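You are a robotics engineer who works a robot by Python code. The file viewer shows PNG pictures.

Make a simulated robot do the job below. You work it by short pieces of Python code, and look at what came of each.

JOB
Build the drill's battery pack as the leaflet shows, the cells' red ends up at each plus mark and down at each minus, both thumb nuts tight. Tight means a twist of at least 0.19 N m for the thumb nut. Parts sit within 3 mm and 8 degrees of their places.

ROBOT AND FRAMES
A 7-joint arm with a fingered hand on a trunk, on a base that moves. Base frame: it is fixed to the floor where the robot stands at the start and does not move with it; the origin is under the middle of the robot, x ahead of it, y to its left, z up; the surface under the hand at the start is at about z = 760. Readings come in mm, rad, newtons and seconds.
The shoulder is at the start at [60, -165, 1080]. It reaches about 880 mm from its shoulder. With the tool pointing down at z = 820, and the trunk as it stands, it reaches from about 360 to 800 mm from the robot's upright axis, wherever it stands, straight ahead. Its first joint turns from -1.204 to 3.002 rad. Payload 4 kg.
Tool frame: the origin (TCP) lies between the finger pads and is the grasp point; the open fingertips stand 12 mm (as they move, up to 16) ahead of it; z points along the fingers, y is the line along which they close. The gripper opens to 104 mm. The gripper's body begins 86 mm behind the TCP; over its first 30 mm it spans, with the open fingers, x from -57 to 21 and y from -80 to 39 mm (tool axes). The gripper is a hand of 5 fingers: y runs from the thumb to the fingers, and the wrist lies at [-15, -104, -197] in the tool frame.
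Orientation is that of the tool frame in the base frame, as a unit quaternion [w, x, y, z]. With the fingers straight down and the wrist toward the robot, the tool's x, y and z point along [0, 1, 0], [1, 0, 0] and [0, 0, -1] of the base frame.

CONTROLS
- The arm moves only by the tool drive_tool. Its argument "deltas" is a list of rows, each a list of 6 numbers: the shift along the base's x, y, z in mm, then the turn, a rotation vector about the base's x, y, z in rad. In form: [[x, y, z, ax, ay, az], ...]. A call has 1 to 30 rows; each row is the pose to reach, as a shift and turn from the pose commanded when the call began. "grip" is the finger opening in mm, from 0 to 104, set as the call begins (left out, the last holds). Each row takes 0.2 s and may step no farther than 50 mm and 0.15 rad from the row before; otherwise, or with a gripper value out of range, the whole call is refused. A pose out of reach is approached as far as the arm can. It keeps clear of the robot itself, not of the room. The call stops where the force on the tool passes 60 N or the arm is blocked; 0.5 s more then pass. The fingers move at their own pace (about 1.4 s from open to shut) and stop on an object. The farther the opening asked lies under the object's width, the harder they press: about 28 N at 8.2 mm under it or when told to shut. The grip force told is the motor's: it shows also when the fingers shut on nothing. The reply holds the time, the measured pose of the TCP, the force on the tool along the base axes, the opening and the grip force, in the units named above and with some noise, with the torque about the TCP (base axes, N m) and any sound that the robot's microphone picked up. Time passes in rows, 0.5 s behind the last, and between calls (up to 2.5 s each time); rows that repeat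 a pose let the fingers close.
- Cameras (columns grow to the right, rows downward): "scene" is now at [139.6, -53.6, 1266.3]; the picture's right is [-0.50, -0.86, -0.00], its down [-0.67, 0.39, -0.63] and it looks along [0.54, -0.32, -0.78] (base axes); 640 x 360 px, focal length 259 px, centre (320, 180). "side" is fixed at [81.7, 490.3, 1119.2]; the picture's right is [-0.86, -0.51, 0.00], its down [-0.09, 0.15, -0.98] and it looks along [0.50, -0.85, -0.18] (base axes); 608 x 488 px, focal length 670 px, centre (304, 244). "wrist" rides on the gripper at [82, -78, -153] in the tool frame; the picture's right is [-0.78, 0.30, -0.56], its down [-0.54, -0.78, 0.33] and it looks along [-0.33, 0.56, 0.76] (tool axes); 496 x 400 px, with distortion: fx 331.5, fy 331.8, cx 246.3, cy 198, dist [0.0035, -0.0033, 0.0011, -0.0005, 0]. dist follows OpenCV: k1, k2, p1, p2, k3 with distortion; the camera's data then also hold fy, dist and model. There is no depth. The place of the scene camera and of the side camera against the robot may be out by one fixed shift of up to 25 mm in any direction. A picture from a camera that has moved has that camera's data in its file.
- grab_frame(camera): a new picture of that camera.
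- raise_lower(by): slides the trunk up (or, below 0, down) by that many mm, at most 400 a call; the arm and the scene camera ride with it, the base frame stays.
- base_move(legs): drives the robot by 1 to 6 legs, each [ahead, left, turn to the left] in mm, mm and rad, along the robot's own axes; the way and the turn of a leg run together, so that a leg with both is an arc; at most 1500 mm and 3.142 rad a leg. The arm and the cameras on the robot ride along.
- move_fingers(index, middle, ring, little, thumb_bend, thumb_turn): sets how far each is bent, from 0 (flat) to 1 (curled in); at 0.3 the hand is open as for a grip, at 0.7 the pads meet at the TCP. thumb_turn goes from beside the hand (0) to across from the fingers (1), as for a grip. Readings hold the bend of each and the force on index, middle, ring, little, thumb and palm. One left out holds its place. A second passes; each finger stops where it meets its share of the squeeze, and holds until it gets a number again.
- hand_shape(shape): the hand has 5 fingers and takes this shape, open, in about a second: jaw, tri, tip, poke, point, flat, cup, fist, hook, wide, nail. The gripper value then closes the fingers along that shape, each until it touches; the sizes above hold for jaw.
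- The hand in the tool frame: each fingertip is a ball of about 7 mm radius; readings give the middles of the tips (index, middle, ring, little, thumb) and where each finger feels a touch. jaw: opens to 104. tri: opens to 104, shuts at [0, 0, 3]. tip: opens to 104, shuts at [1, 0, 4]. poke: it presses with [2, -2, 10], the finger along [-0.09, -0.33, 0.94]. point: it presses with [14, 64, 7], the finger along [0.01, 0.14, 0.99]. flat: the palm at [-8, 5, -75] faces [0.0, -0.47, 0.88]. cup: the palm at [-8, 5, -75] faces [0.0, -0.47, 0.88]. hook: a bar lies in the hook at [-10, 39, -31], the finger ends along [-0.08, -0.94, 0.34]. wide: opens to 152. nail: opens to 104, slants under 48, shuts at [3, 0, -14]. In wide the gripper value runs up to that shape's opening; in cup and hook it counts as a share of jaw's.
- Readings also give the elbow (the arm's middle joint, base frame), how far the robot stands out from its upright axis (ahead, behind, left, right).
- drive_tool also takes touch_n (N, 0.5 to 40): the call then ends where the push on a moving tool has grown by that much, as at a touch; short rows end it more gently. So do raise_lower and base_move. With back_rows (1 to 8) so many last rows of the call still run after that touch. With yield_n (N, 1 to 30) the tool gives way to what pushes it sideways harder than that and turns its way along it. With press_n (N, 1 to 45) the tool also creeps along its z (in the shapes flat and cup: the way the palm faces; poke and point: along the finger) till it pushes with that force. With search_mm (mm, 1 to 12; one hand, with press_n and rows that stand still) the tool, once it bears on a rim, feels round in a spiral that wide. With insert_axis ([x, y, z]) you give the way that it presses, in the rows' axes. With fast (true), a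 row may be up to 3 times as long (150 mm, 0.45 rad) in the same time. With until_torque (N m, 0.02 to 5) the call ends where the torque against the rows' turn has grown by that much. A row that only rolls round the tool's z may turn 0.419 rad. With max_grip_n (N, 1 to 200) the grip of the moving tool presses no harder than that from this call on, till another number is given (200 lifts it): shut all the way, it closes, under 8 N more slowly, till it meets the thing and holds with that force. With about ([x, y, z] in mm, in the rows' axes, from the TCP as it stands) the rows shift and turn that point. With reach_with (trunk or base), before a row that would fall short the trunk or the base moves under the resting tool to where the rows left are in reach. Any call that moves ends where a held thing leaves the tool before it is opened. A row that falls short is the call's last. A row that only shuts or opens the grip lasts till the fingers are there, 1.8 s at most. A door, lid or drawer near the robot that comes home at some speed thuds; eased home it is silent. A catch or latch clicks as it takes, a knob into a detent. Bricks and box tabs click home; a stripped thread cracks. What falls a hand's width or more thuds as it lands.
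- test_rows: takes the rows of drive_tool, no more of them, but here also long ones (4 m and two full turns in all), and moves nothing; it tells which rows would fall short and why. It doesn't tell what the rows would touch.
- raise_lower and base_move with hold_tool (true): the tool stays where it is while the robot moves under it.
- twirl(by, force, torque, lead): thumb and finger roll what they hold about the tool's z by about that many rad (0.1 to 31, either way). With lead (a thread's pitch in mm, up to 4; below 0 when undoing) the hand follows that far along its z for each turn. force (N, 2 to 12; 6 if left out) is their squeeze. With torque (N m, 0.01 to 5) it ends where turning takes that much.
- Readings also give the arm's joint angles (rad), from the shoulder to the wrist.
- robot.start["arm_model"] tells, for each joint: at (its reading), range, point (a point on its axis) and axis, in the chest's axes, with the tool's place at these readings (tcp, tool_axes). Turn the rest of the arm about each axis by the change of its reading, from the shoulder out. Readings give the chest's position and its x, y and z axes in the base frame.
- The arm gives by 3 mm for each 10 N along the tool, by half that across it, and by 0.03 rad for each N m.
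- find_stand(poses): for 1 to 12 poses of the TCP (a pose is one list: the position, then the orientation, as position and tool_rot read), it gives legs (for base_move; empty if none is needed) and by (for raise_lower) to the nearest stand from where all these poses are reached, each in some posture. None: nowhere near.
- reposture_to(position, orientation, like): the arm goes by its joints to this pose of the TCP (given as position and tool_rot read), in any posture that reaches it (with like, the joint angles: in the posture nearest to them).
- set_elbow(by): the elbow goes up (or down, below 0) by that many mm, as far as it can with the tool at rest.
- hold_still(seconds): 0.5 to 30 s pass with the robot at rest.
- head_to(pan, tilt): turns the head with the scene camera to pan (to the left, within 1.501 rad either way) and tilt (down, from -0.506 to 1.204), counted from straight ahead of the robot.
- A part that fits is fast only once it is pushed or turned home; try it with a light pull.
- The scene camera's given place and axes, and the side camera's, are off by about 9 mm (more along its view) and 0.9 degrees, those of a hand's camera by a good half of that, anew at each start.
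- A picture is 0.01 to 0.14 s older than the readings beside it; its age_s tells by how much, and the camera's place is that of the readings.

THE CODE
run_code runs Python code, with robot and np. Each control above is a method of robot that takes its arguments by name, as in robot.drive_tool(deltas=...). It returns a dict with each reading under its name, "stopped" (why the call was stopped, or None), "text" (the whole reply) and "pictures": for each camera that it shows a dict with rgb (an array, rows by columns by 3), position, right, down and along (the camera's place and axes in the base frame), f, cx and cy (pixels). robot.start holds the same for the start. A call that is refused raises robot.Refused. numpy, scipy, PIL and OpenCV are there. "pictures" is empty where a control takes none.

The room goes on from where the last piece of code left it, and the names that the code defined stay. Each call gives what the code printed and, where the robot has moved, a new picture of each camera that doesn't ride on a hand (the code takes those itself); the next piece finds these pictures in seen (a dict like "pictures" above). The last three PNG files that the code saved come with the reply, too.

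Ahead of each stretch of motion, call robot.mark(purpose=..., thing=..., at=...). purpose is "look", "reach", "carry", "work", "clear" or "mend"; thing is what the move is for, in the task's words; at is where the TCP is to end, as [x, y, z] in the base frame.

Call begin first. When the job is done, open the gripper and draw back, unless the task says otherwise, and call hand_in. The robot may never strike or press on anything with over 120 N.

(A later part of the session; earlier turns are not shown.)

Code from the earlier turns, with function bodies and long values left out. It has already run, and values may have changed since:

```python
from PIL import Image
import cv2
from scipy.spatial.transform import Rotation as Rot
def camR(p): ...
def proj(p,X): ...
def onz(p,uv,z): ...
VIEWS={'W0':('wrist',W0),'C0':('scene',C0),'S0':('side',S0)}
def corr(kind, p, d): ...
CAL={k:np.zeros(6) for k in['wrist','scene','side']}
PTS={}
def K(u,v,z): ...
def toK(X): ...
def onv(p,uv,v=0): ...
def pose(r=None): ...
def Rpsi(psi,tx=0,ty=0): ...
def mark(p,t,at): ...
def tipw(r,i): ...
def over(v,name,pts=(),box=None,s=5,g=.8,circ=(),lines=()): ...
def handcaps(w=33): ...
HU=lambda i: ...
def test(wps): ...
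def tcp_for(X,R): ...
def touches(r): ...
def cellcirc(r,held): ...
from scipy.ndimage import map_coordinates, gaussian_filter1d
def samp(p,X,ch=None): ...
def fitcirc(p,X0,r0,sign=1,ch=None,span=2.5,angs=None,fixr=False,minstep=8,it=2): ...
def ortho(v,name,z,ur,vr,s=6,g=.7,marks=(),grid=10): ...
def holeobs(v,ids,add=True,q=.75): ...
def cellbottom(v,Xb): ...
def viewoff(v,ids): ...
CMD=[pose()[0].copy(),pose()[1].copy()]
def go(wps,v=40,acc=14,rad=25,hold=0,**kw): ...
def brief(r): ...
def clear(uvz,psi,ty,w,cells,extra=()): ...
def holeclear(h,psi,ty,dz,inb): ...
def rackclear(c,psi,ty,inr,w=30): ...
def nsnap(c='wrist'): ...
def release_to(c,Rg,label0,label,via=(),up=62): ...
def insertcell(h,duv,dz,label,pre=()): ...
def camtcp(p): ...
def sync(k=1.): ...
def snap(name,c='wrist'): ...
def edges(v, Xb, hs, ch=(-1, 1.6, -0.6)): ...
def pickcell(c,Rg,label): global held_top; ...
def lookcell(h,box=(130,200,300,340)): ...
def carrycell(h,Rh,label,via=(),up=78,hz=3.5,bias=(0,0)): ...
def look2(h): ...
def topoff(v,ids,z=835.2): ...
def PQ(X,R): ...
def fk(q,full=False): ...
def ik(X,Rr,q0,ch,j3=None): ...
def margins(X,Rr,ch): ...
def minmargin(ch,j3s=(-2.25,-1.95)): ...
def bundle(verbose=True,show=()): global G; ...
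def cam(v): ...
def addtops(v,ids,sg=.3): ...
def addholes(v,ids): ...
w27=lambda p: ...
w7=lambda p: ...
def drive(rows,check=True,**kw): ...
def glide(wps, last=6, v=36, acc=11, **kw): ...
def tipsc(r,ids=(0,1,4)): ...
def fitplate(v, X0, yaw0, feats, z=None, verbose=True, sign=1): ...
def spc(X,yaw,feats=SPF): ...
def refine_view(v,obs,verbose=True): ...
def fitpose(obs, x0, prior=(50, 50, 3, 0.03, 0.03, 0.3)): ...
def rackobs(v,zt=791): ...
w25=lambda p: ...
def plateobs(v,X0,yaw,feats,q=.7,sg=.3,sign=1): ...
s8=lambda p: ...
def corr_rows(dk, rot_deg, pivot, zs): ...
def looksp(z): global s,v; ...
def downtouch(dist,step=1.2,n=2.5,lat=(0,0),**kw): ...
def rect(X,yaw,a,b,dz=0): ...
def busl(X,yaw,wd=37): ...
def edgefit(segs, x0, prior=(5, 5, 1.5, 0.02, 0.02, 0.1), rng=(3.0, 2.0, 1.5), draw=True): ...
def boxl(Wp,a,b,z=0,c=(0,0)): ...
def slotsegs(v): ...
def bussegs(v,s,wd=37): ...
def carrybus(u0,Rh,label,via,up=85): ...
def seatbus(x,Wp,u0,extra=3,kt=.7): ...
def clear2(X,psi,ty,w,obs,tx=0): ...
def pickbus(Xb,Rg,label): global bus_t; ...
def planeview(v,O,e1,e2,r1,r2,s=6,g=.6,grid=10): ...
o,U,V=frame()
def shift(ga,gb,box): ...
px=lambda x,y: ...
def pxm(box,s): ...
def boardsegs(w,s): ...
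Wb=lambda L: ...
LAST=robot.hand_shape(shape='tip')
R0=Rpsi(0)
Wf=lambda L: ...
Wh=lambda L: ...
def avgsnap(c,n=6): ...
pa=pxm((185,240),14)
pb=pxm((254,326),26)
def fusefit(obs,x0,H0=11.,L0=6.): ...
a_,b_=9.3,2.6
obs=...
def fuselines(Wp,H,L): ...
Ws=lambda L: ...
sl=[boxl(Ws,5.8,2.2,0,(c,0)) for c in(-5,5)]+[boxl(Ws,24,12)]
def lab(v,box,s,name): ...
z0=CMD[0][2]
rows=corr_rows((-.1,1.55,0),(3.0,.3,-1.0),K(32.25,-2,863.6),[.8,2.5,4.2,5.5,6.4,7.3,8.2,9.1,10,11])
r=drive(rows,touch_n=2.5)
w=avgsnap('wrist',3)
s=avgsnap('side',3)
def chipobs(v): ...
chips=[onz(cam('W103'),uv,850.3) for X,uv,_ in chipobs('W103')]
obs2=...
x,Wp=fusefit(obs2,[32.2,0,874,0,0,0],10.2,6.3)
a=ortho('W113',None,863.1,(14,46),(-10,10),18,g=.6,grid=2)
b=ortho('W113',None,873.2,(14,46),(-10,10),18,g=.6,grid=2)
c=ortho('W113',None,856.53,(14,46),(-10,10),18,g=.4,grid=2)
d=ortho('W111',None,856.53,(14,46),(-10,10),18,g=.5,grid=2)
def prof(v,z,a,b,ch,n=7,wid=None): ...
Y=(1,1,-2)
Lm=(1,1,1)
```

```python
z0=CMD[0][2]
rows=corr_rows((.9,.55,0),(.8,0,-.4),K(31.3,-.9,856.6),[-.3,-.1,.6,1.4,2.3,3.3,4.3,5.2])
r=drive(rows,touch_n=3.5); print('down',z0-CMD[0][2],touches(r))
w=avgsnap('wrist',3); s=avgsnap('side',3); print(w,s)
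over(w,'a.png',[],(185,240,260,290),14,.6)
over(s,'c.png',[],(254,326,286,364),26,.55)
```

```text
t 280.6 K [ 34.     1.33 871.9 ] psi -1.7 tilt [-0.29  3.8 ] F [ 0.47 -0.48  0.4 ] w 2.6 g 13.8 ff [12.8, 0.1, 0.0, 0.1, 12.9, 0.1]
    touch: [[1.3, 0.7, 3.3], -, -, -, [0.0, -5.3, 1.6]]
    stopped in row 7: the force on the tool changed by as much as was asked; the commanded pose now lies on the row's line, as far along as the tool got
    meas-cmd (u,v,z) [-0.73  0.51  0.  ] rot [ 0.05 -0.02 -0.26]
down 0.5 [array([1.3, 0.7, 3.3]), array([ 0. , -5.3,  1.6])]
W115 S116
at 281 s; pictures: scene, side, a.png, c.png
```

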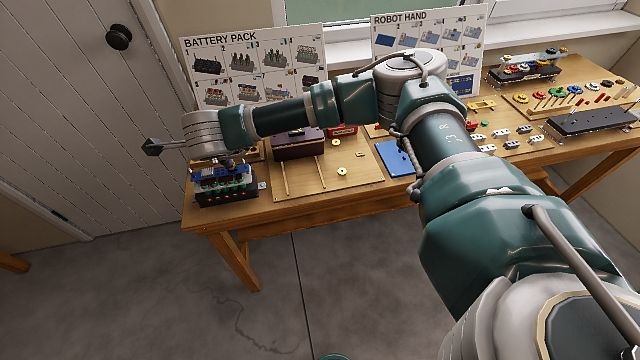

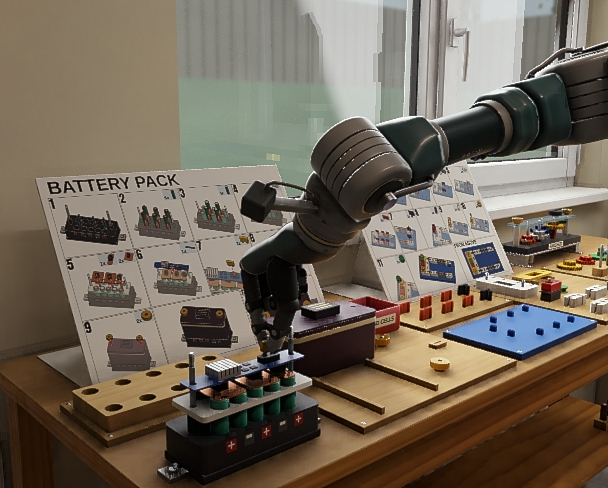

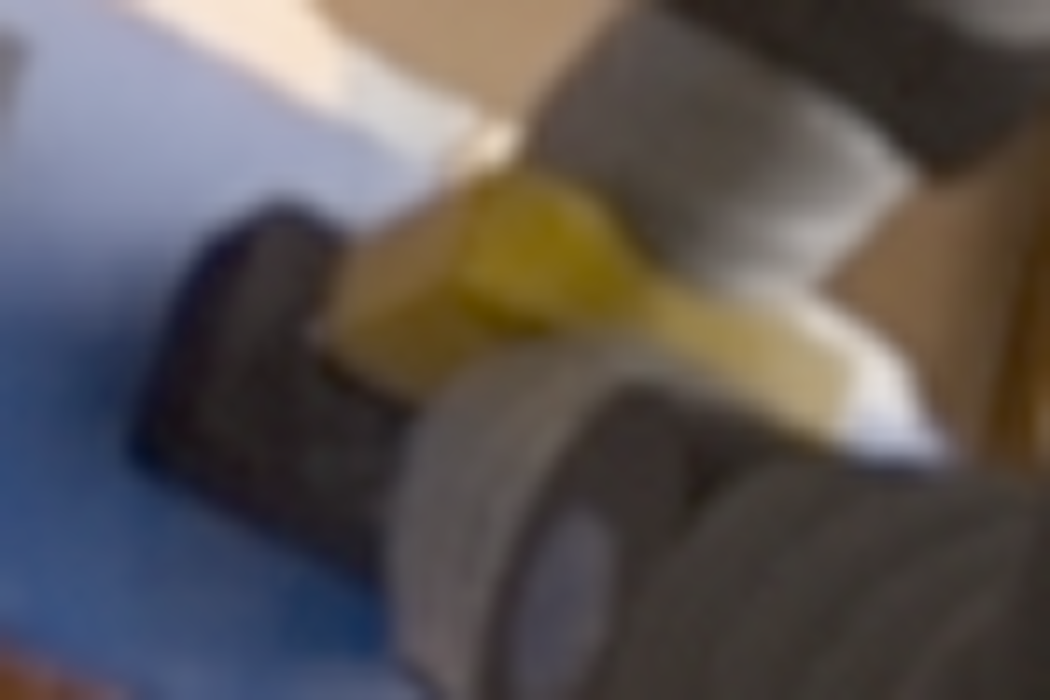

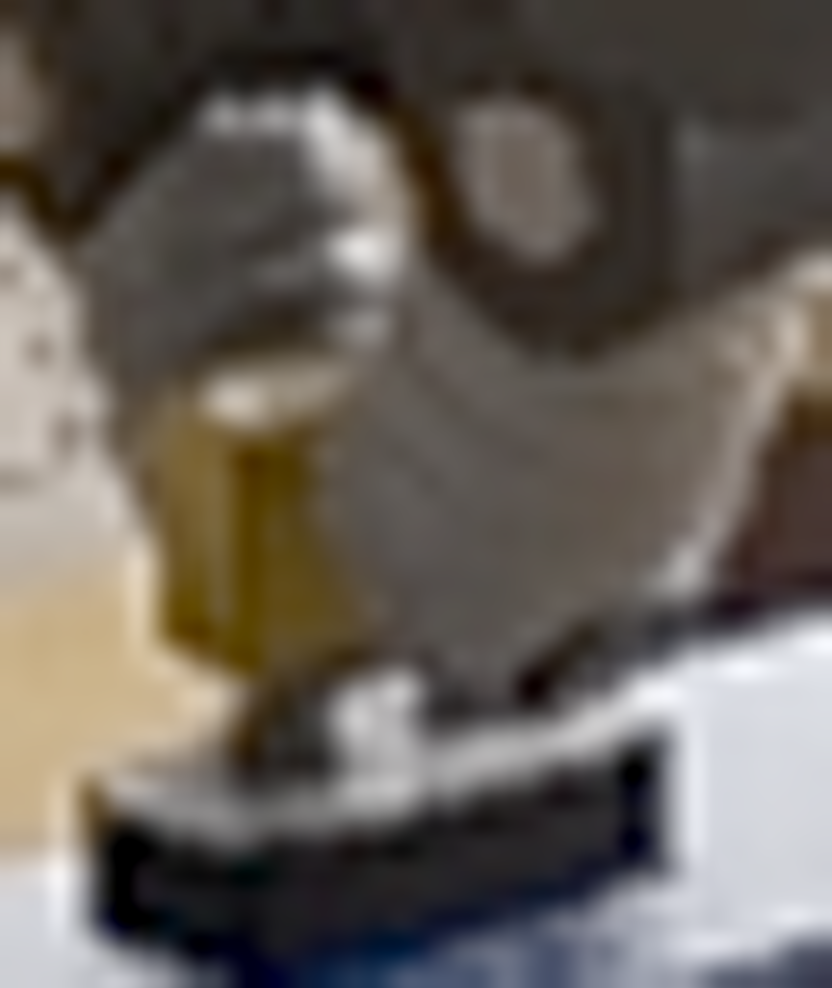

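```python
v='W115'; refine_view(v,[o_ for o_ in rackobs(v) if o_[0]!='k4']+chipobs(v))
zb=862.7
for ch in(Y,Lm):
    print('bottom left u',prof(v,zb,(20,-1),(24,-1),ch,wid=1),'front v',prof(v,zb,(25,-5.5),(25,-1.8),ch,wid=1),'top right',prof(v,zb+10.1,(39,1),(43,1),ch,wid=.8))
a=ortho(v,None,zb,(14,46),(-10,10),18,g=.6,grid=2); b=ortho(v,None,zb+10.1,(14,46),(-10,10),18,g=.6,grid=2)
c=ortho(v,None,856.53,(14,46),(-10,10),18,g=.35,grid=2); d=ortho('W113',None,856.53,(14,46),(-10,10),18,g=.35,grid=2)
Image.fromarray(np.vstack([np.hstack([a,b]),np.hstack([c,d])])).save('a.png')
obs3=[('W115',(-a_,-b_,0),pa(457,265),.7),('W115',(-a_,-b_,1),pa(325,340),.7),('W115',(-a_,b_,0),pa(510,162),.9),('W115',(-a_,b_,1),pa(370,238),1),('W115',(a_,b_,0),pa(858,352),.9),('W115',(a_,-b_,0),pa(828,452),1),
     ('S116',(-a_,-b_,0),pb(234,438),.4),('S116',(-a_,-b_,1),pb(238,675),.4),('S116',(-a_,b_,0),pb(155,410),.6),('S116',(-a_,b_,1),pb(158,648),.4)]
x,Wp=fusefit(obs3,[32.2,0,874,0,0,0],10.2,6.3)
ims=[cv2.resize((255*(np.asarray(cam(v)['rgb'])[338:366,255:285]/255.)**.55).astype(np.uint8),None,fx=13,fy=13,interpolation=cv2.INTER_NEAREST) for v in('S112','S114','S116')]
Image.fromarray(np.hstack(ims)).save('b.png')
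```

```text
W115 view shift [-1.95  0.38  0.1 ] rot [ 0.14 -0.06 -0.13] res [0.7 0.5 0.3 0.3 0.8 0.7 0.9 0.7 0.3 0.3 0.4]
bottom left u [22.1 -1. ] front v [25.   -3.37] top right [40.9  1. ]
bottom left u [21.9 -1. ] front v [25.   -3.88] top right [40.65  1.  ]
top [ 31.75  -0.11 872.74] rot [-2.33  0.57  1.03] H,L [10.1  6.3] res [0.8 0.7 1.3 0.6 0.5 1.4 0.6 0.4 0.5 0.4] sd [0.36 0.4  0.54 2.27 1.71 1.37 0.39 1.5 ]
leg tips [array([ 26.59,  -0.87, 856.41]), array([ 36.59,  -0.69, 856.31])]
at 281 s; pictures: a.png, b.png
```

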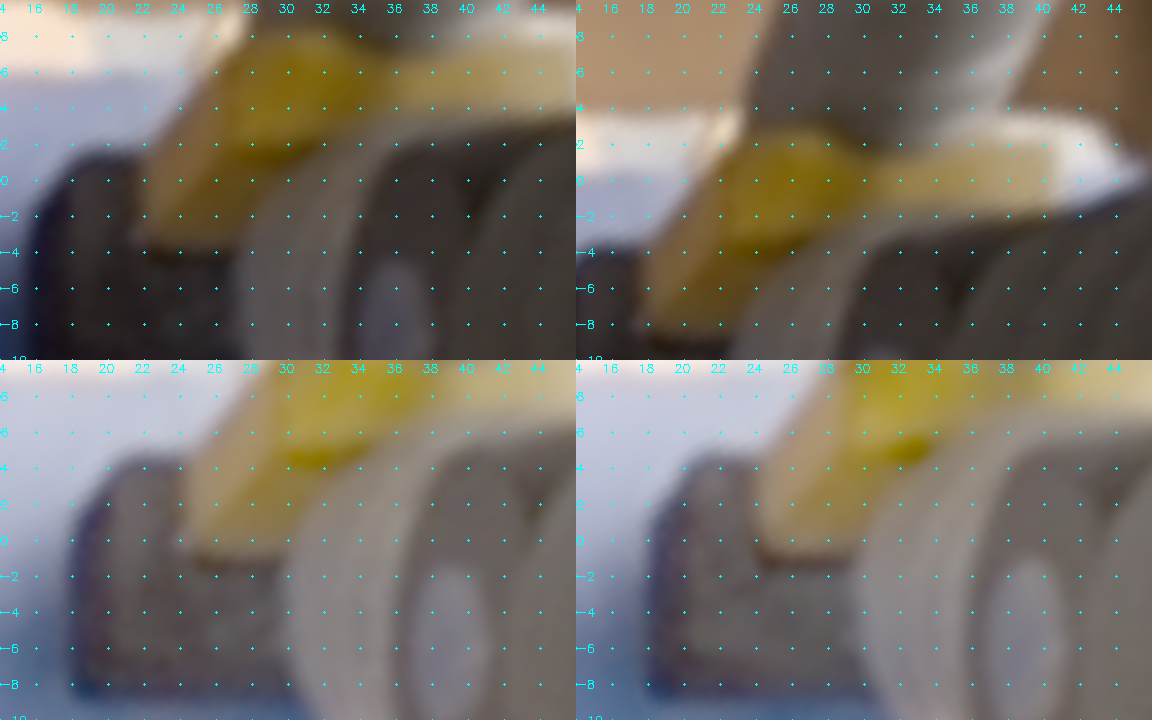

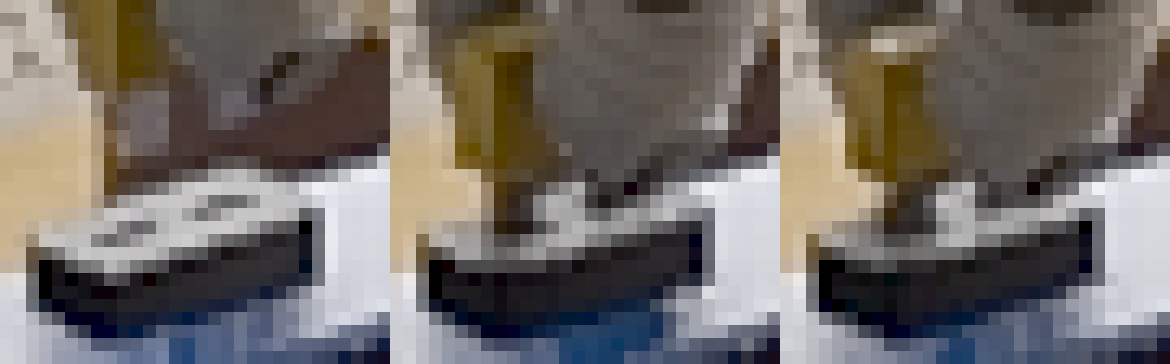

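```python
def rawcam(v): k,p=VIEWS[v]; return p
ref='W115'; Pm,Rm=pose()
p0=corr('wrist',VIEWS[ref][1],CAL['wrist']) if VIEWS[ref][0]=='wrist' else corr(VIEWS[ref][0],VIEWS[ref][1],CAL[VIEWS[ref][0]])
Tc=camR(p0).T@(Pm-p0['position']); Rc_=camR(p0).T@Rm
def truetcp(v,off=(0,0,0)):
    p=cam(v); return toK(p['position']+camR(p)@(Tc+Rc_@np.array(off,float)))
for v in('W111','W113','W115'): print(v,truetcp(v),truetcp(v,(0,0,16)))
```

```text
W111 [ 32.49   0.74 880.38] [ 32.46   0.73 864.38]
W113 [ 32.21   1.47 872.93] [ 32.09   2.31 856.95]
W115 [ 32.41   1.9  872.29] [ 32.35   3.   856.33]
at 281 s; pictures: none, as the robot has not moved
```

```python
z0=CMD[0][2]
d=U*.9+V*.1
rows=[np.r_[d*f-[0,0,z],0,0,0] for f,z in[(.4,-.8),(1,-.9),(1,-.3),(1,.5),(1,1.4),(1,2.4),(1,3.4),(1,4.4)]]
r=drive(rows,touch_n=4); print('down',z0-CMD[0][2],touches(r))
w=avgsnap('wrist',3); s=avgsnap('side',3); print(w,s)
refine_view(w,[o_ for o_ in rackobs(w) if o_[0]!='k4']+chipobs(w)); print(truetcp(w),truetcp(w,(0,0,16)))
over(w,'a.png',[],(185,240,260,290),14,.5)
over(s,'c.png',[],(254,326,286,364),26,.55)
```

```text
t 282.9 K [ 34.83   1.7  871.1 ] psi -1.7 tilt [-0.29  3.8 ] F [-0.85  0.36 -0.1 ] w 2.6 g 14.0 ff [12.9, 0.0, 0.0, 0.1, 12.9, 0.0]
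    touch: [[0.9, 0.9, 3.4], -, -, -, [0.7, -5.1, 1.8]]
    stopped in row 8: the force on the tool changed by as much as was asked; the commanded pose now lies on the row's line, as far along as the tool got
    meas-cmd (u,v,z) [-0.8   0.78  0.  ] rot [ 0.05 -0.02 -0.26]
down 0.7999999999999545 [array([0.9, 0.9, 3.4]), array([ 0.7, -5.1,  1.8])]
W117 S118
W117 view shift [-1.74  0.17 -0.19] rot [ 0.12 -0.03 -0.11] res [0.6 0.5 0.4 0.4 0.7 0.8 0.4 0.5 0.4 0.6]
[ 33.46   2.03 871.25] [ 33.4    3.14 855.29]
at 283 s; pictures: scene, side, a.png, c.png
```

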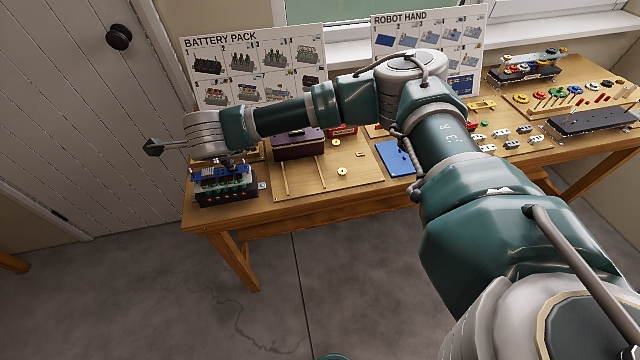

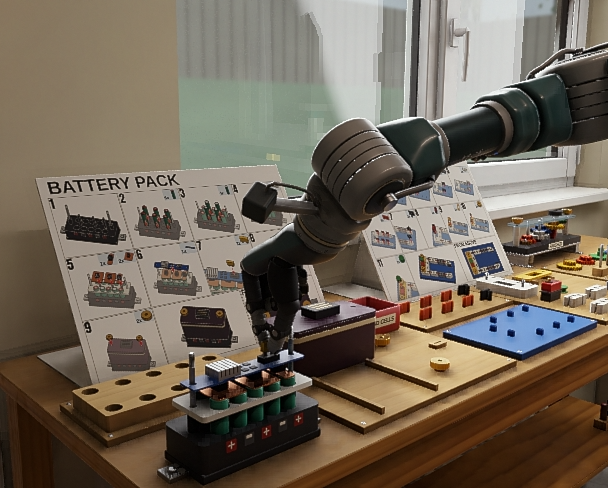

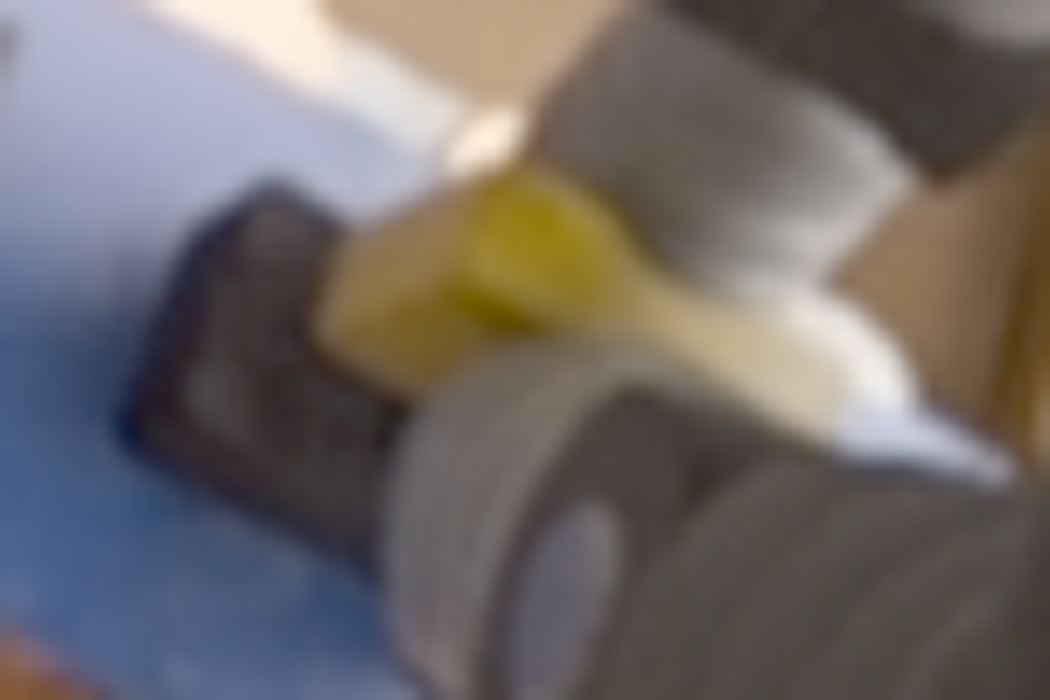

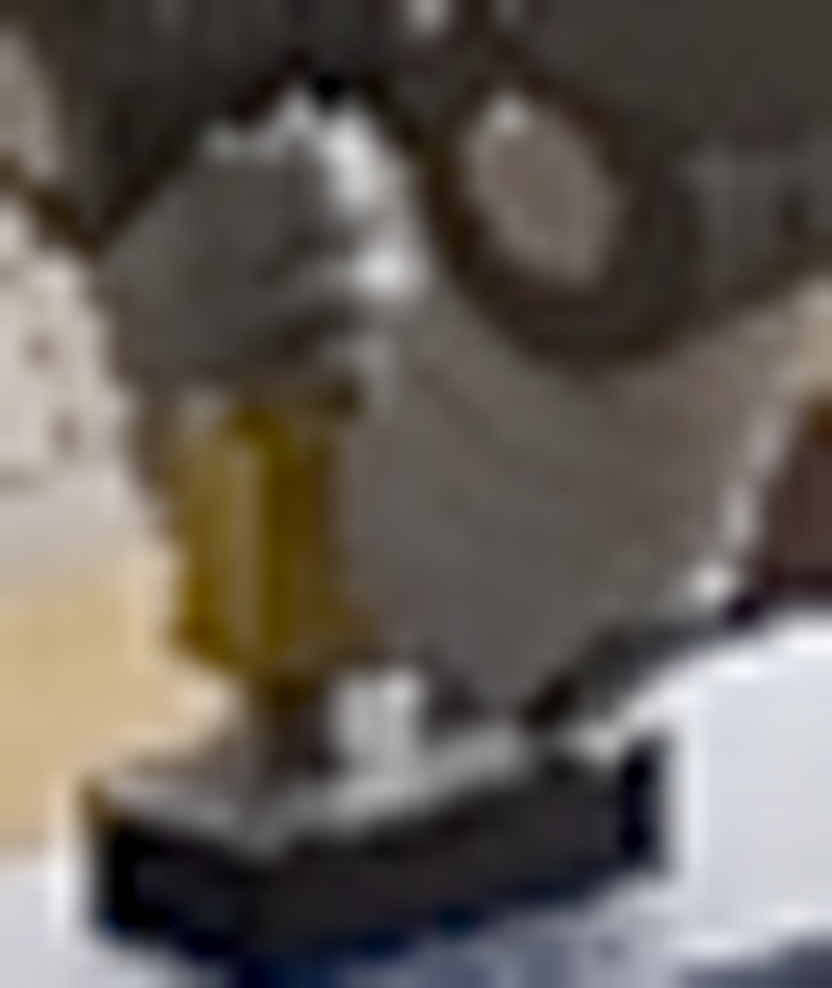

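```python
v='W117'; zb=862.0
for ch in(Y,Lm):
    print('bottom left u',prof(v,zb,(20.5,-1),(24.5,-1),ch,wid=1),'front v',prof(v,zb,(26,-5.5),(26,-1.5),ch,wid=1),'top right',prof(v,zb+10.1,(40,1),(44,1),ch,wid=.8))
obs4=[(v,(-a_,-b_,0),pa(457,262),.7),(v,(-a_,-b_,1),pa(316,335),.7),(v,(-a_,b_,0),pa(515,160),.9),(v,(-a_,b_,1),pa(358,232),1),(v,(a_,b_,0),pa(858,352),1.2),(v,(a_,-b_,0),pa(828,452),1.2),
     ('S118',(-a_,-b_,0),pb(258,445),.5),('S118',(-a_,-b_,1),pb(260,682),.4),('S118',(-a_,b_,0),pb(178,420),.6),('S118',(-a_,b_,1),pb(176,655),.4)]
x,Wp=fusefit(obs4,[32.2,0,874,0,0,0],10.2,6.3)
ims=[cv2.resize((255*(np.asarray(cam(v)['rgb'])[338:366,255:285]/255.)**.55).astype(np.uint8),None,fx=13,fy=13,interpolation=cv2.INTER_NEAREST) for v in('S114','S116','S118')]
ims2=[cv2.resize((255*(np.asarray(cam(v)['rgb'])[244:284,196:248]/255.)**.5).astype(np.uint8),None,fx=7.5,fy=7.5,interpolation=cv2.INTER_CUBIC) for v in('W113','W115','W117')]
Image.fromarray(np.vstack([np.hstack(ims),np.hstack(ims2)])).save('b.png')
```

```text
bottom left u [22.65 -1.  ] front v [26.   -3.25] top right [41.7  1. ]
bottom left u [22.5 -1. ] front v [26.  -3.7] top right [43.65  1.  ]
top [ 32.5   -0.35 872.3 ] rot [-2.41  1.11  0.87] H,L [10.18  6.3 ] res [1.  1.5 1.6 0.2 0.4 1.3 1.  0.9 0.9 0.6] sd [0.38 0.44 0.59 2.39 1.84 1.55 0.41 1.5 ]
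leg tips [array([ 27.19,  -1.12, 855.93]), array([ 37.18,  -0.97, 855.74])]
at 283 s; pictures: b.png
```

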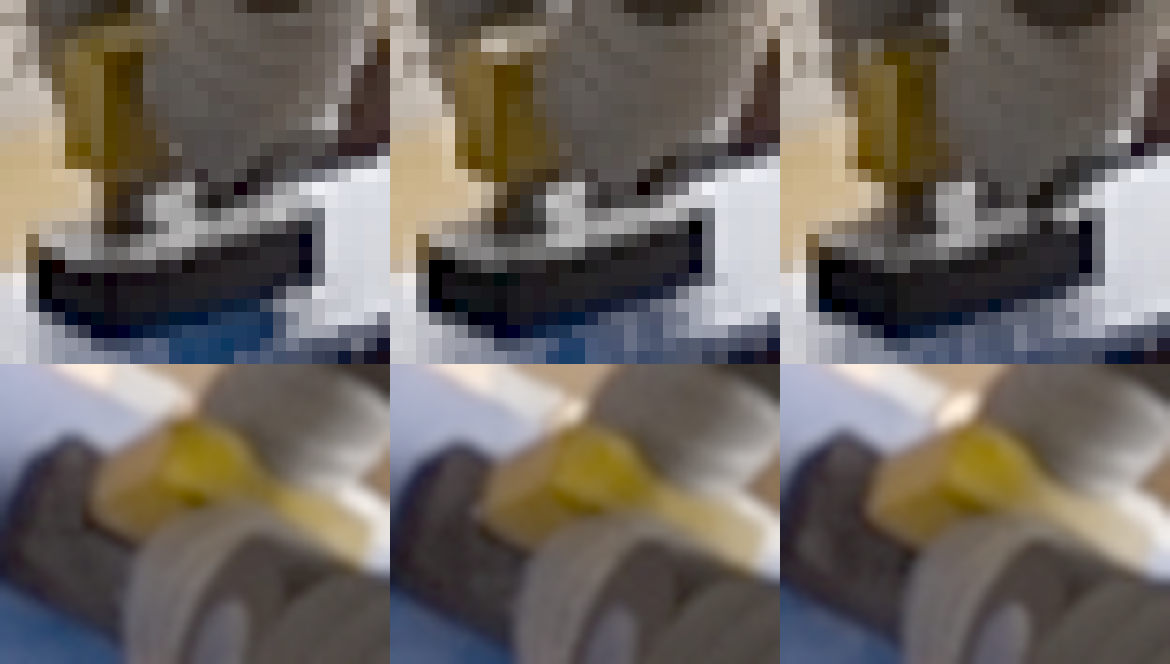

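```python
z0=CMD[0][2]
r=drive([np.r_[-U*.2-V*.3,0,0,0]]*8,press_n=10,insert_axis=[0,0,-1]); print('down',z0-CMD[0][2],touches(r))
w=avgsnap('wrist',3); s=avgsnap('side',3); print(w,s)
refine_view(w,[o_ for o_ in rackobs(w) if o_[0]!='k4']+chipobs(w)); print(truetcp(w),truetcp(w,(0,0,16)))
over(w,'a.png',[],(185,240,260,290),14,.5)
over(s,'c.png',[],(254,326,286,364),26,.55)
```

```text
t 284.9 K [ 33.49   1.27 868.1 ] psi -1.7 tilt [-0.33  4.12] F [ 0.35 -0.1   9.7 ] w 2.9 g 13.9 ff [14.0, 0.0, 0.1, 0.1, 14.3, 0.0]
    mean force: [-0.11, -0.32, 8.8]
    touch: [[1.2, 1.8, 4.1], -, -, -, [0.1, -4.6, 2.0]]
    meas-cmd (u,v,z) [0. 0. 0.] rot [0. 0. 0.]
down 3.0 [array([1.2, 1.8, 4.1]), array([ 0.1, -4.6,  2. ])]
W119 S120
W119 view shift [-0.53 -0.2   0.19] rot [ 0.1  -0.07 -0.14] res [0.7 0.6 0.5 0.2 0.5 0.8 0.6 0.8 0.6 0.1 0.5]
[ 32.56   1.84 868.37] [ 32.47   3.04 852.42]
at 285 s; pictures: scene, side, a.png, c.png
```

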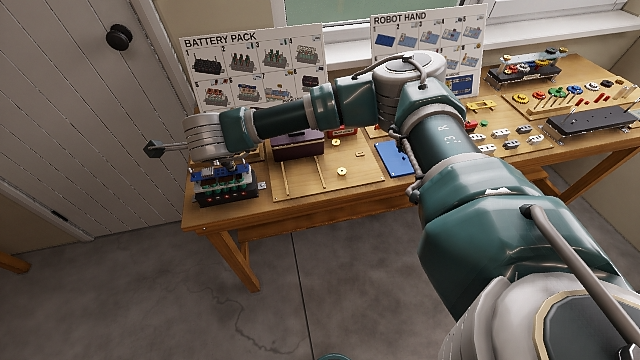

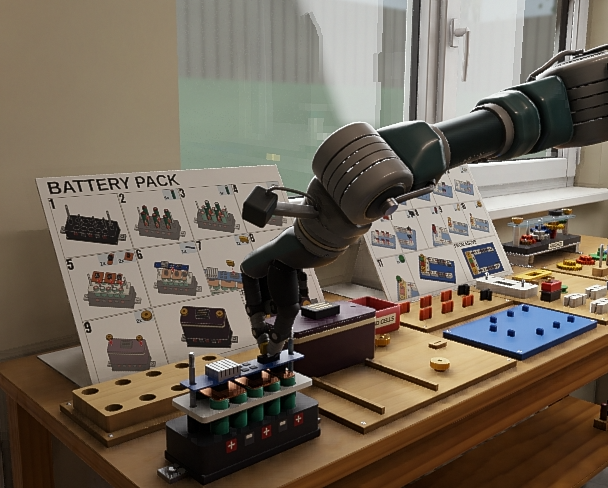

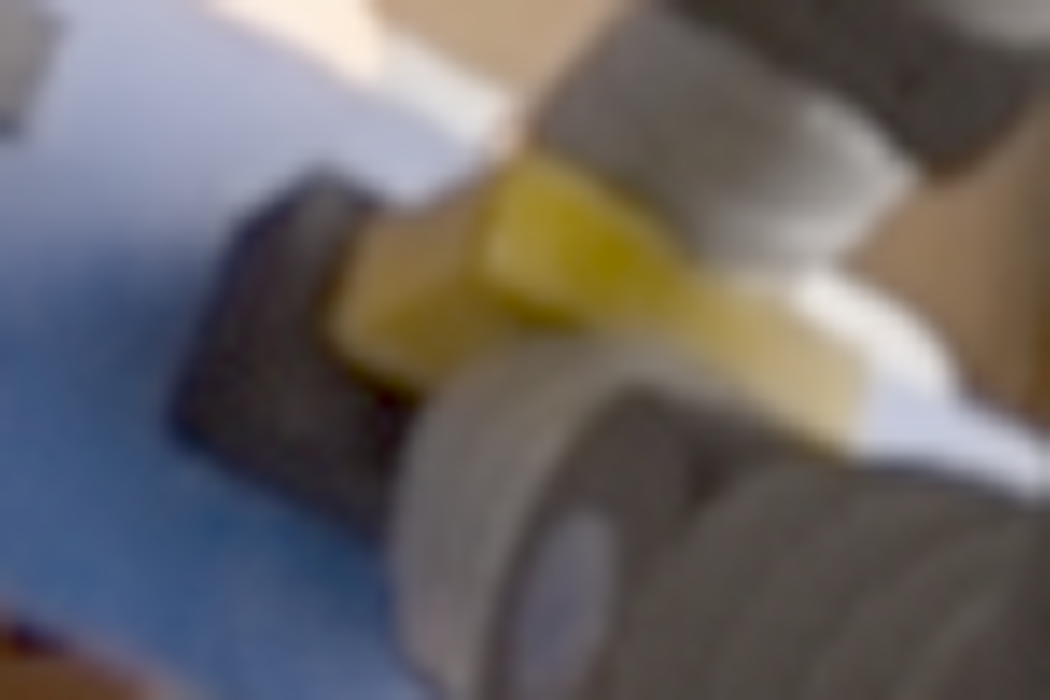

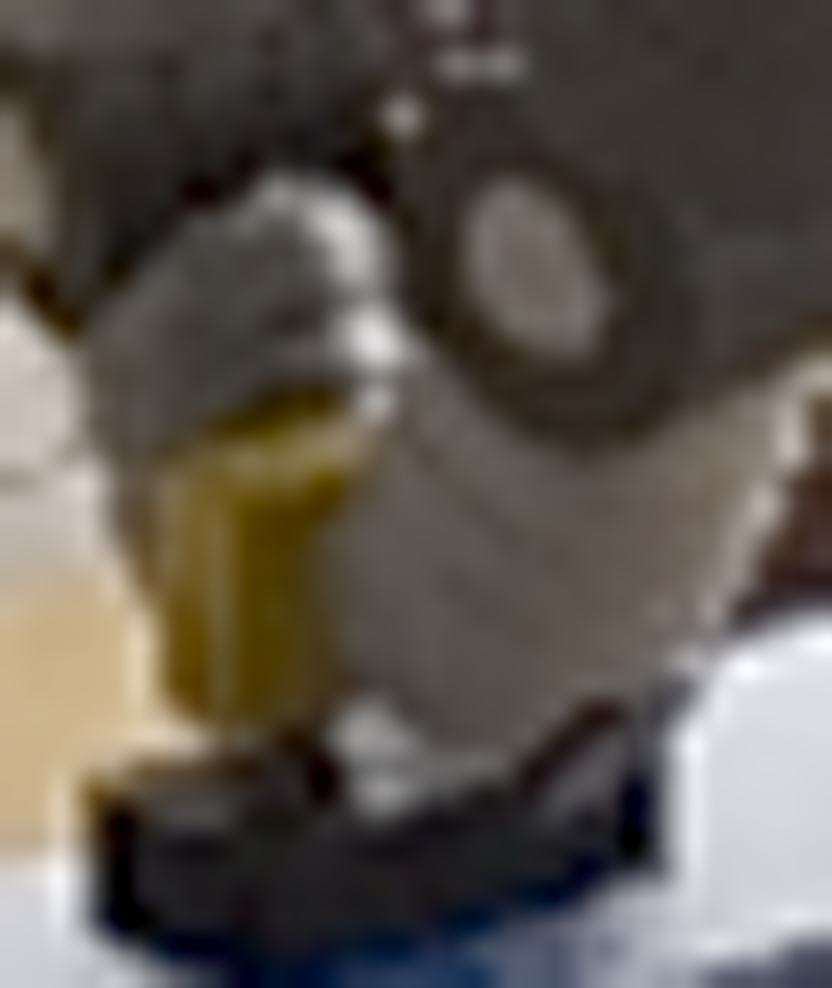

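```python
Xp=K(33.2,.7,882); mark('work','blade fuse',Xp-[0,0,6])
rv=Rot.from_matrix(R0@CMD[1].T).as_rotvec(); d=Xp-CMD[0]+[0,0,2.8]
rows=[np.r_[d*[g,g,0]+[0,0,z],rv*g] for g,z in[(0,2.5),(0,4),(.3,9),(.8,14),(1,d[2])]]
r=drive(rows,grip=18); CMD[:]=[Xp,R0]
print(toK(pose()[0]))
w=avgsnap('wrist',3); s=avgsnap('side',3); print(w,s)
refine_view(w,[o_ for o_ in rackobs(w) if o_[0]!='k4']+chipobs(w)); print(truetcp(w),truetcp(w,(.6,-1.2,3.5)))
Wf=lambda L:K(32.2+L[0],-.3+L[1],870.4+L[2])
over(w,'a.png',[],(185,240,260,290),14,.5,lines=fuselines(Wf,10.1,6.3)[:6])
over(s,'c.png',[],(254,326,286,364),26,.55,lines=fuselines(Wf,10.1,6.3)[:6])
```

```text
t 286.3 K [ 34.34   0.6  879.  ] psi 0.2 tilt [-0.16 -0.03] F [ 0.22 -0.03  0.6 ] w 17.2 g 0.0 ff [0.0, 0.1, 0.0, 0.0, 0.0, 0.0]
    heard: snap
    meas-cmd (u,v,z) [ 1.14 -0.1  -5.8 ] rot [ 0.16 -0.02  0.24]
[ 34.34   0.6  879.  ]
W121 S122
W121 view shift [-0.31 -0.85 -0.64] rot [ 0.03 -0.09 -0.13] res [0.6 0.5 0.3 0.5 0.6 0.5 0.5 0.4 0.4 0.6 0.7]
[ 32.69  -0.08 880.35] [ 32.09  -1.28 876.85]
at 286 s; pictures: scene, side, a.png, c.png
```

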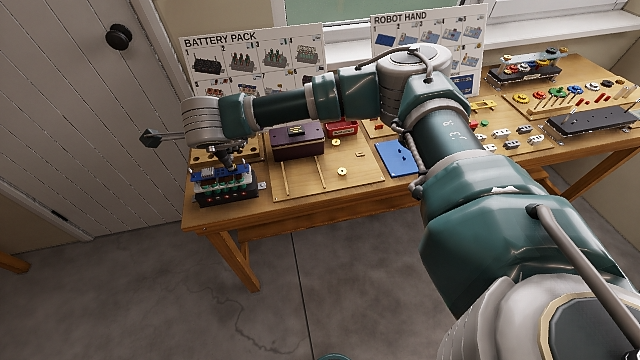

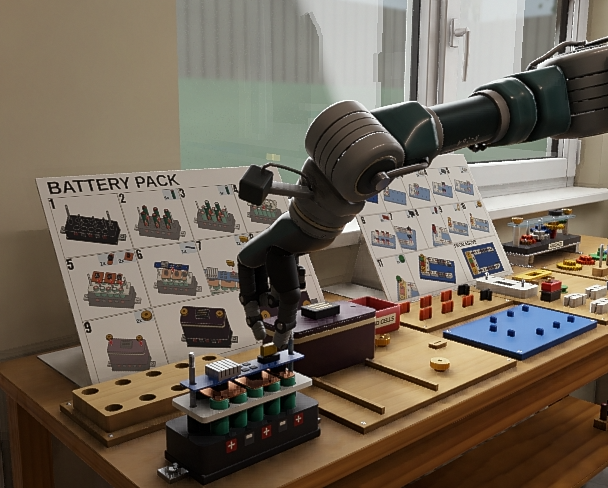

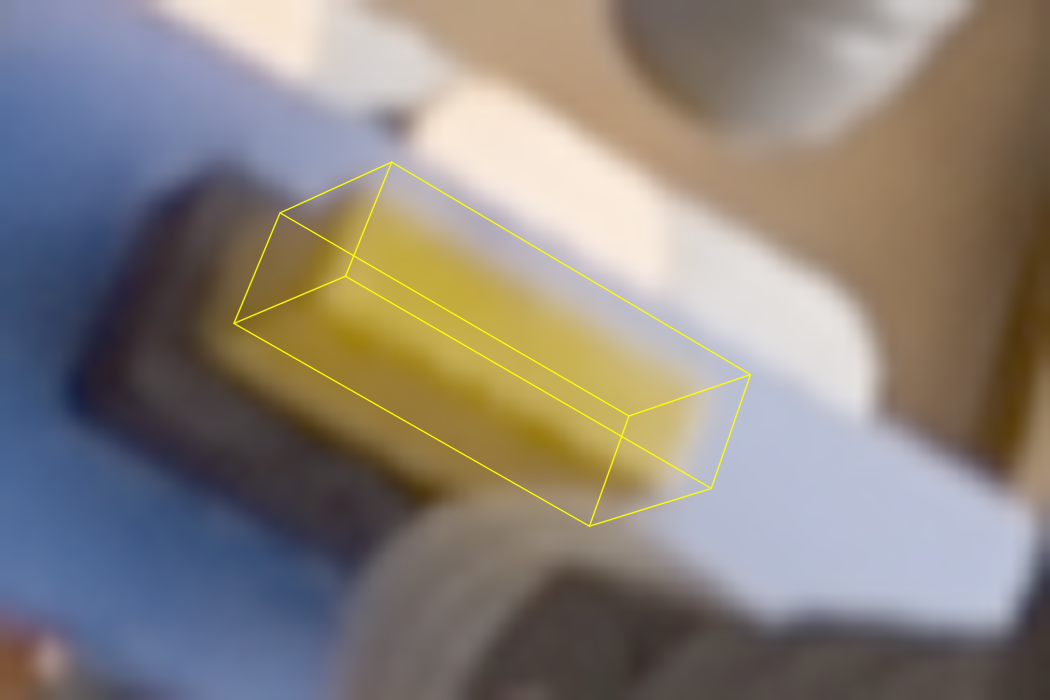

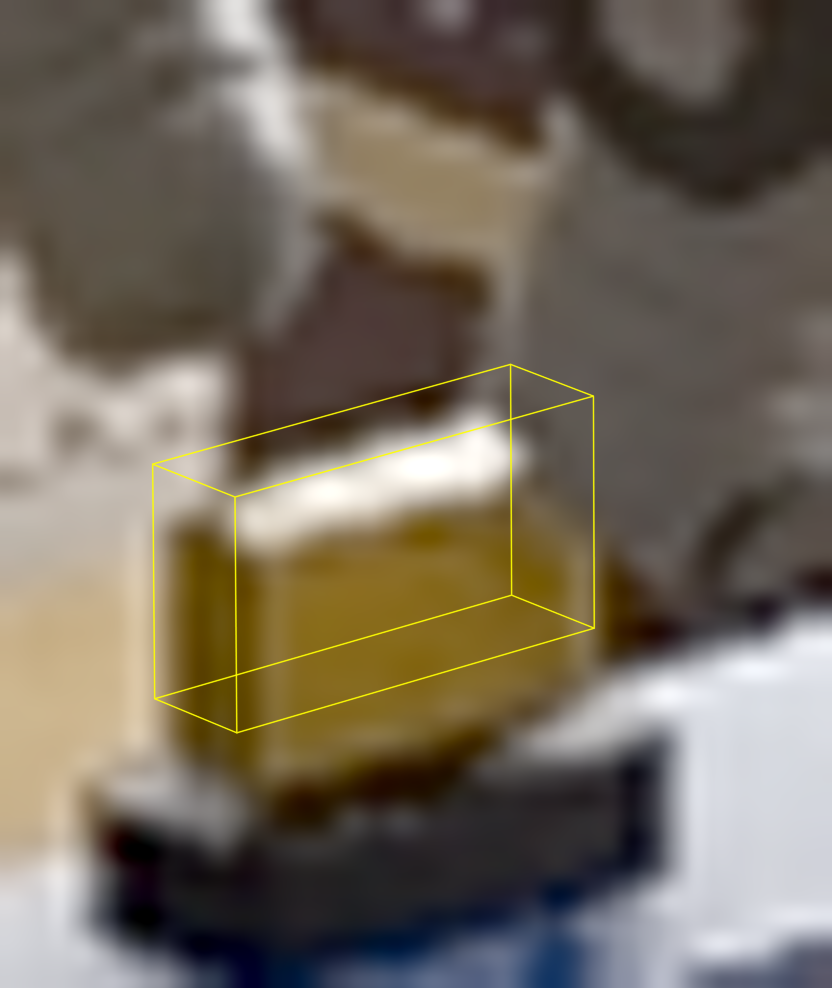

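```python
CMD[:]=pose()
r=drive([[0]*6],grip=0,max_grip_n=20)
r=drive([np.r_[V*.3,0,0,0]]*8,press_n=16,insert_axis=[0,0,-1]); print(touches(r),r['fingertips'])
w=avgsnap('wrist',3); s=avgsnap('side',3); print(w,s)
Wf=lambda L:K(32.2+L[0],-.3+L[1],866.6+L[2])
over(w,'a.png',[],(185,240,260,290),14,.5)
over(s,'c.png',[],(254,326,286,364),26,.55,lines=fuselines(Wf,10.1,6.3)[:6])
```

```text
t 287.7 K [ 34.08   0.41 878.8 ] psi 0.2 tilt [-0.16 -0.03] F [ 0.54  0.28 -0.2 ] w 0.2 g 20.0 ff [0.1, 0.0, 0.1, 0.0, 0.0, 0.0]
    mean force: [0.0, -0.07, -0.16]
    meas-cmd (u,v,z) [-0.26 -0.19 -0.2 ] rot [0. 0. 0.]
t 289.5 K [ 31.59   1.3  875.1 ] psi 0.2 tilt [-0.32 -0.05] F [ 2.07 -1.55 15.6 ] w 0.2 g 20.2 ff [0.0, 0.0, 0.0, 0.0, 0.0, 0.0]
    mean force: [-0.7, -1.35, 13.74]
    meas-cmd (u,v,z) [0. 0. 0.] rot [0. 0. 0.]
[] [[2.1, 0.6, 2.7], [-7.9, -1.8, -58.7], [-25.4, -3.9, -66.3], [-37.1, -4.7, -70.5], [-4.1, -5.6, 2.0]]
W123 S124
at 290 s; pictures: scene, side, a.png, c.png
```

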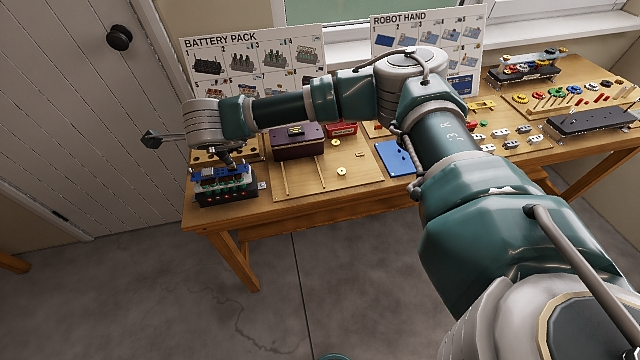

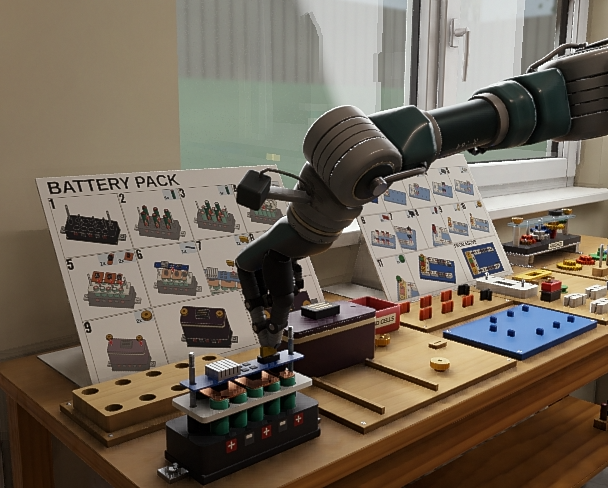

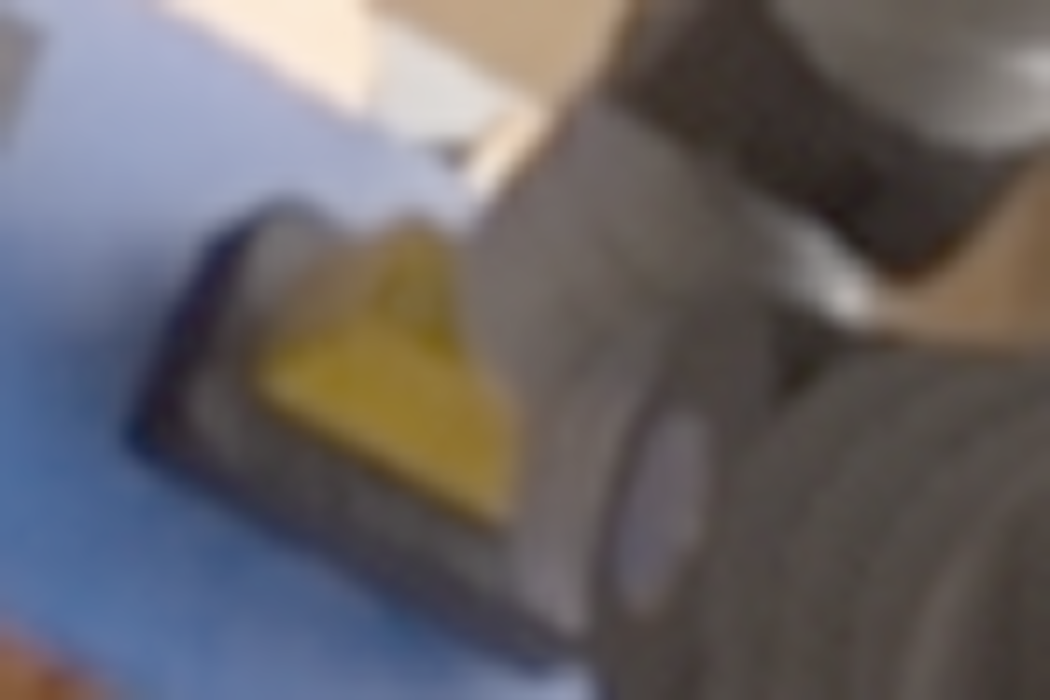

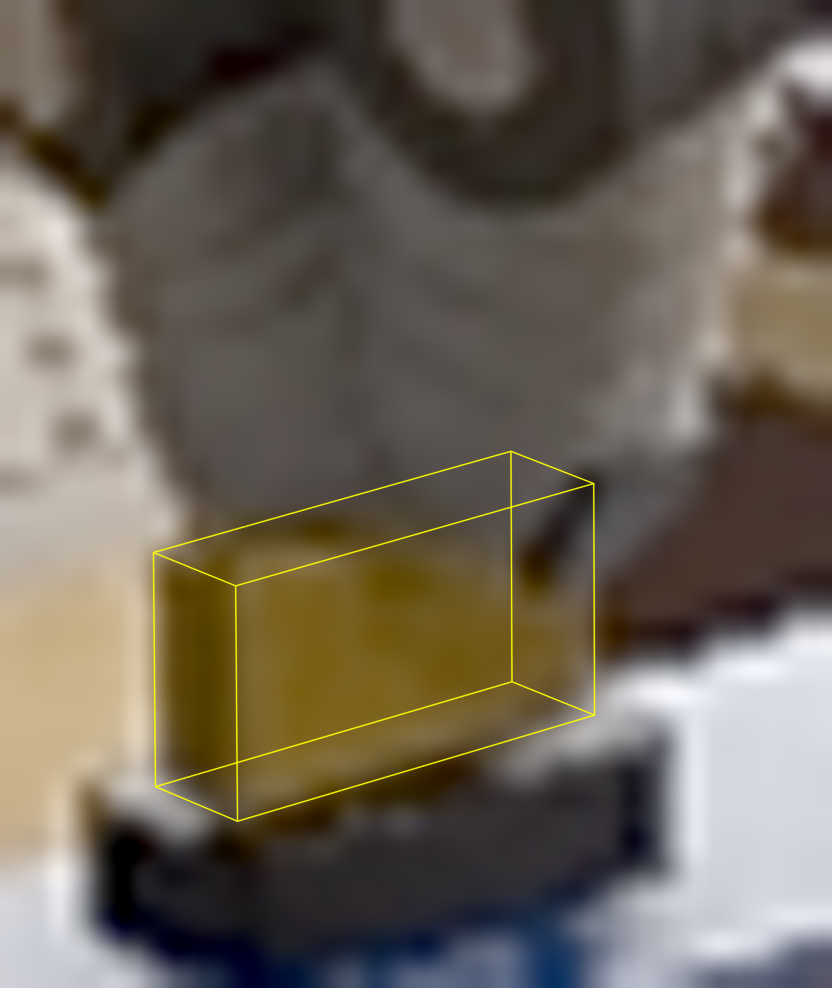

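```python
Rcv=Rpsi(-.35); Xg=K(213.7,109.4,824)-Rcv@np.array([-.7,-1,0])
Xh=Xg+[0,0,50]; mark('reach','cover',Xg)
CMD[0]=CMD[0]-[0,0,2]
r=go([(CMD[0]+[0,0,36],R0,20),(K(130,55,905),Rcv,60),(Xh,Rcv)],v=38,acc=12,grip=30)
LAST=robot.hand_shape(shape='tri'); brief(LAST); print(LAST['fingertips'])
w=nsnap('wrist'); s=avgsnap('side',3); print(w,s)
Wc=lambda L:K(213.7+L[0],109.4+L[1],840.7+L[2])
over(w,'a.png',[PTS['covL'],PTS['covR']],(0,100,400,400),3,.7,lines=[boxl(Wc,156,71.6)],circ=tipsc(LAST))
over(s,'b.png',[],(240,230,400,385),6,.7,lines=[boxl(Wc,156,71.6),boxl(Wc,156,71.6,-71)])
over(s,'c.png',[],(254,326,286,364),26,.55,lines=fuselines(Wf,10.1,6.3)[:6])
```

```text
t 292.0 K [214.97 110.33 866.2 ] psi -0.3 tilt [ 0.62 -0.32] F [-0.15  0.48 -0.4 ] w 29.5 g 0.0 ff [0.1, 0.0, 0.1, 0.0, 0.0, 0.0]
    meas-cmd (u,v,z) [ 1.96 -0.07 -7.8 ] rot [-0.5   0.49  0.02]
t 292.9 K [215.73 110.89 867.6 ] psi -0.3 tilt [ 0.62 -0.32] F [ 0.03  0.22 -0.8 ] w 99.6 g 0.0 ff [0.0, 0.0, 0.0, 0.1, 0.1, 0.1]
[[8.4, 56.3, 3.5], [-8.8, 52.7, 4.9], [-24.8, -6.7, -55.4], [-36.5, -7.8, -62.0], [0.0, -58.2, 2.2]]
W125 S126
at 293 s; pictures: scene, side, a.png, b.png, c.png
```

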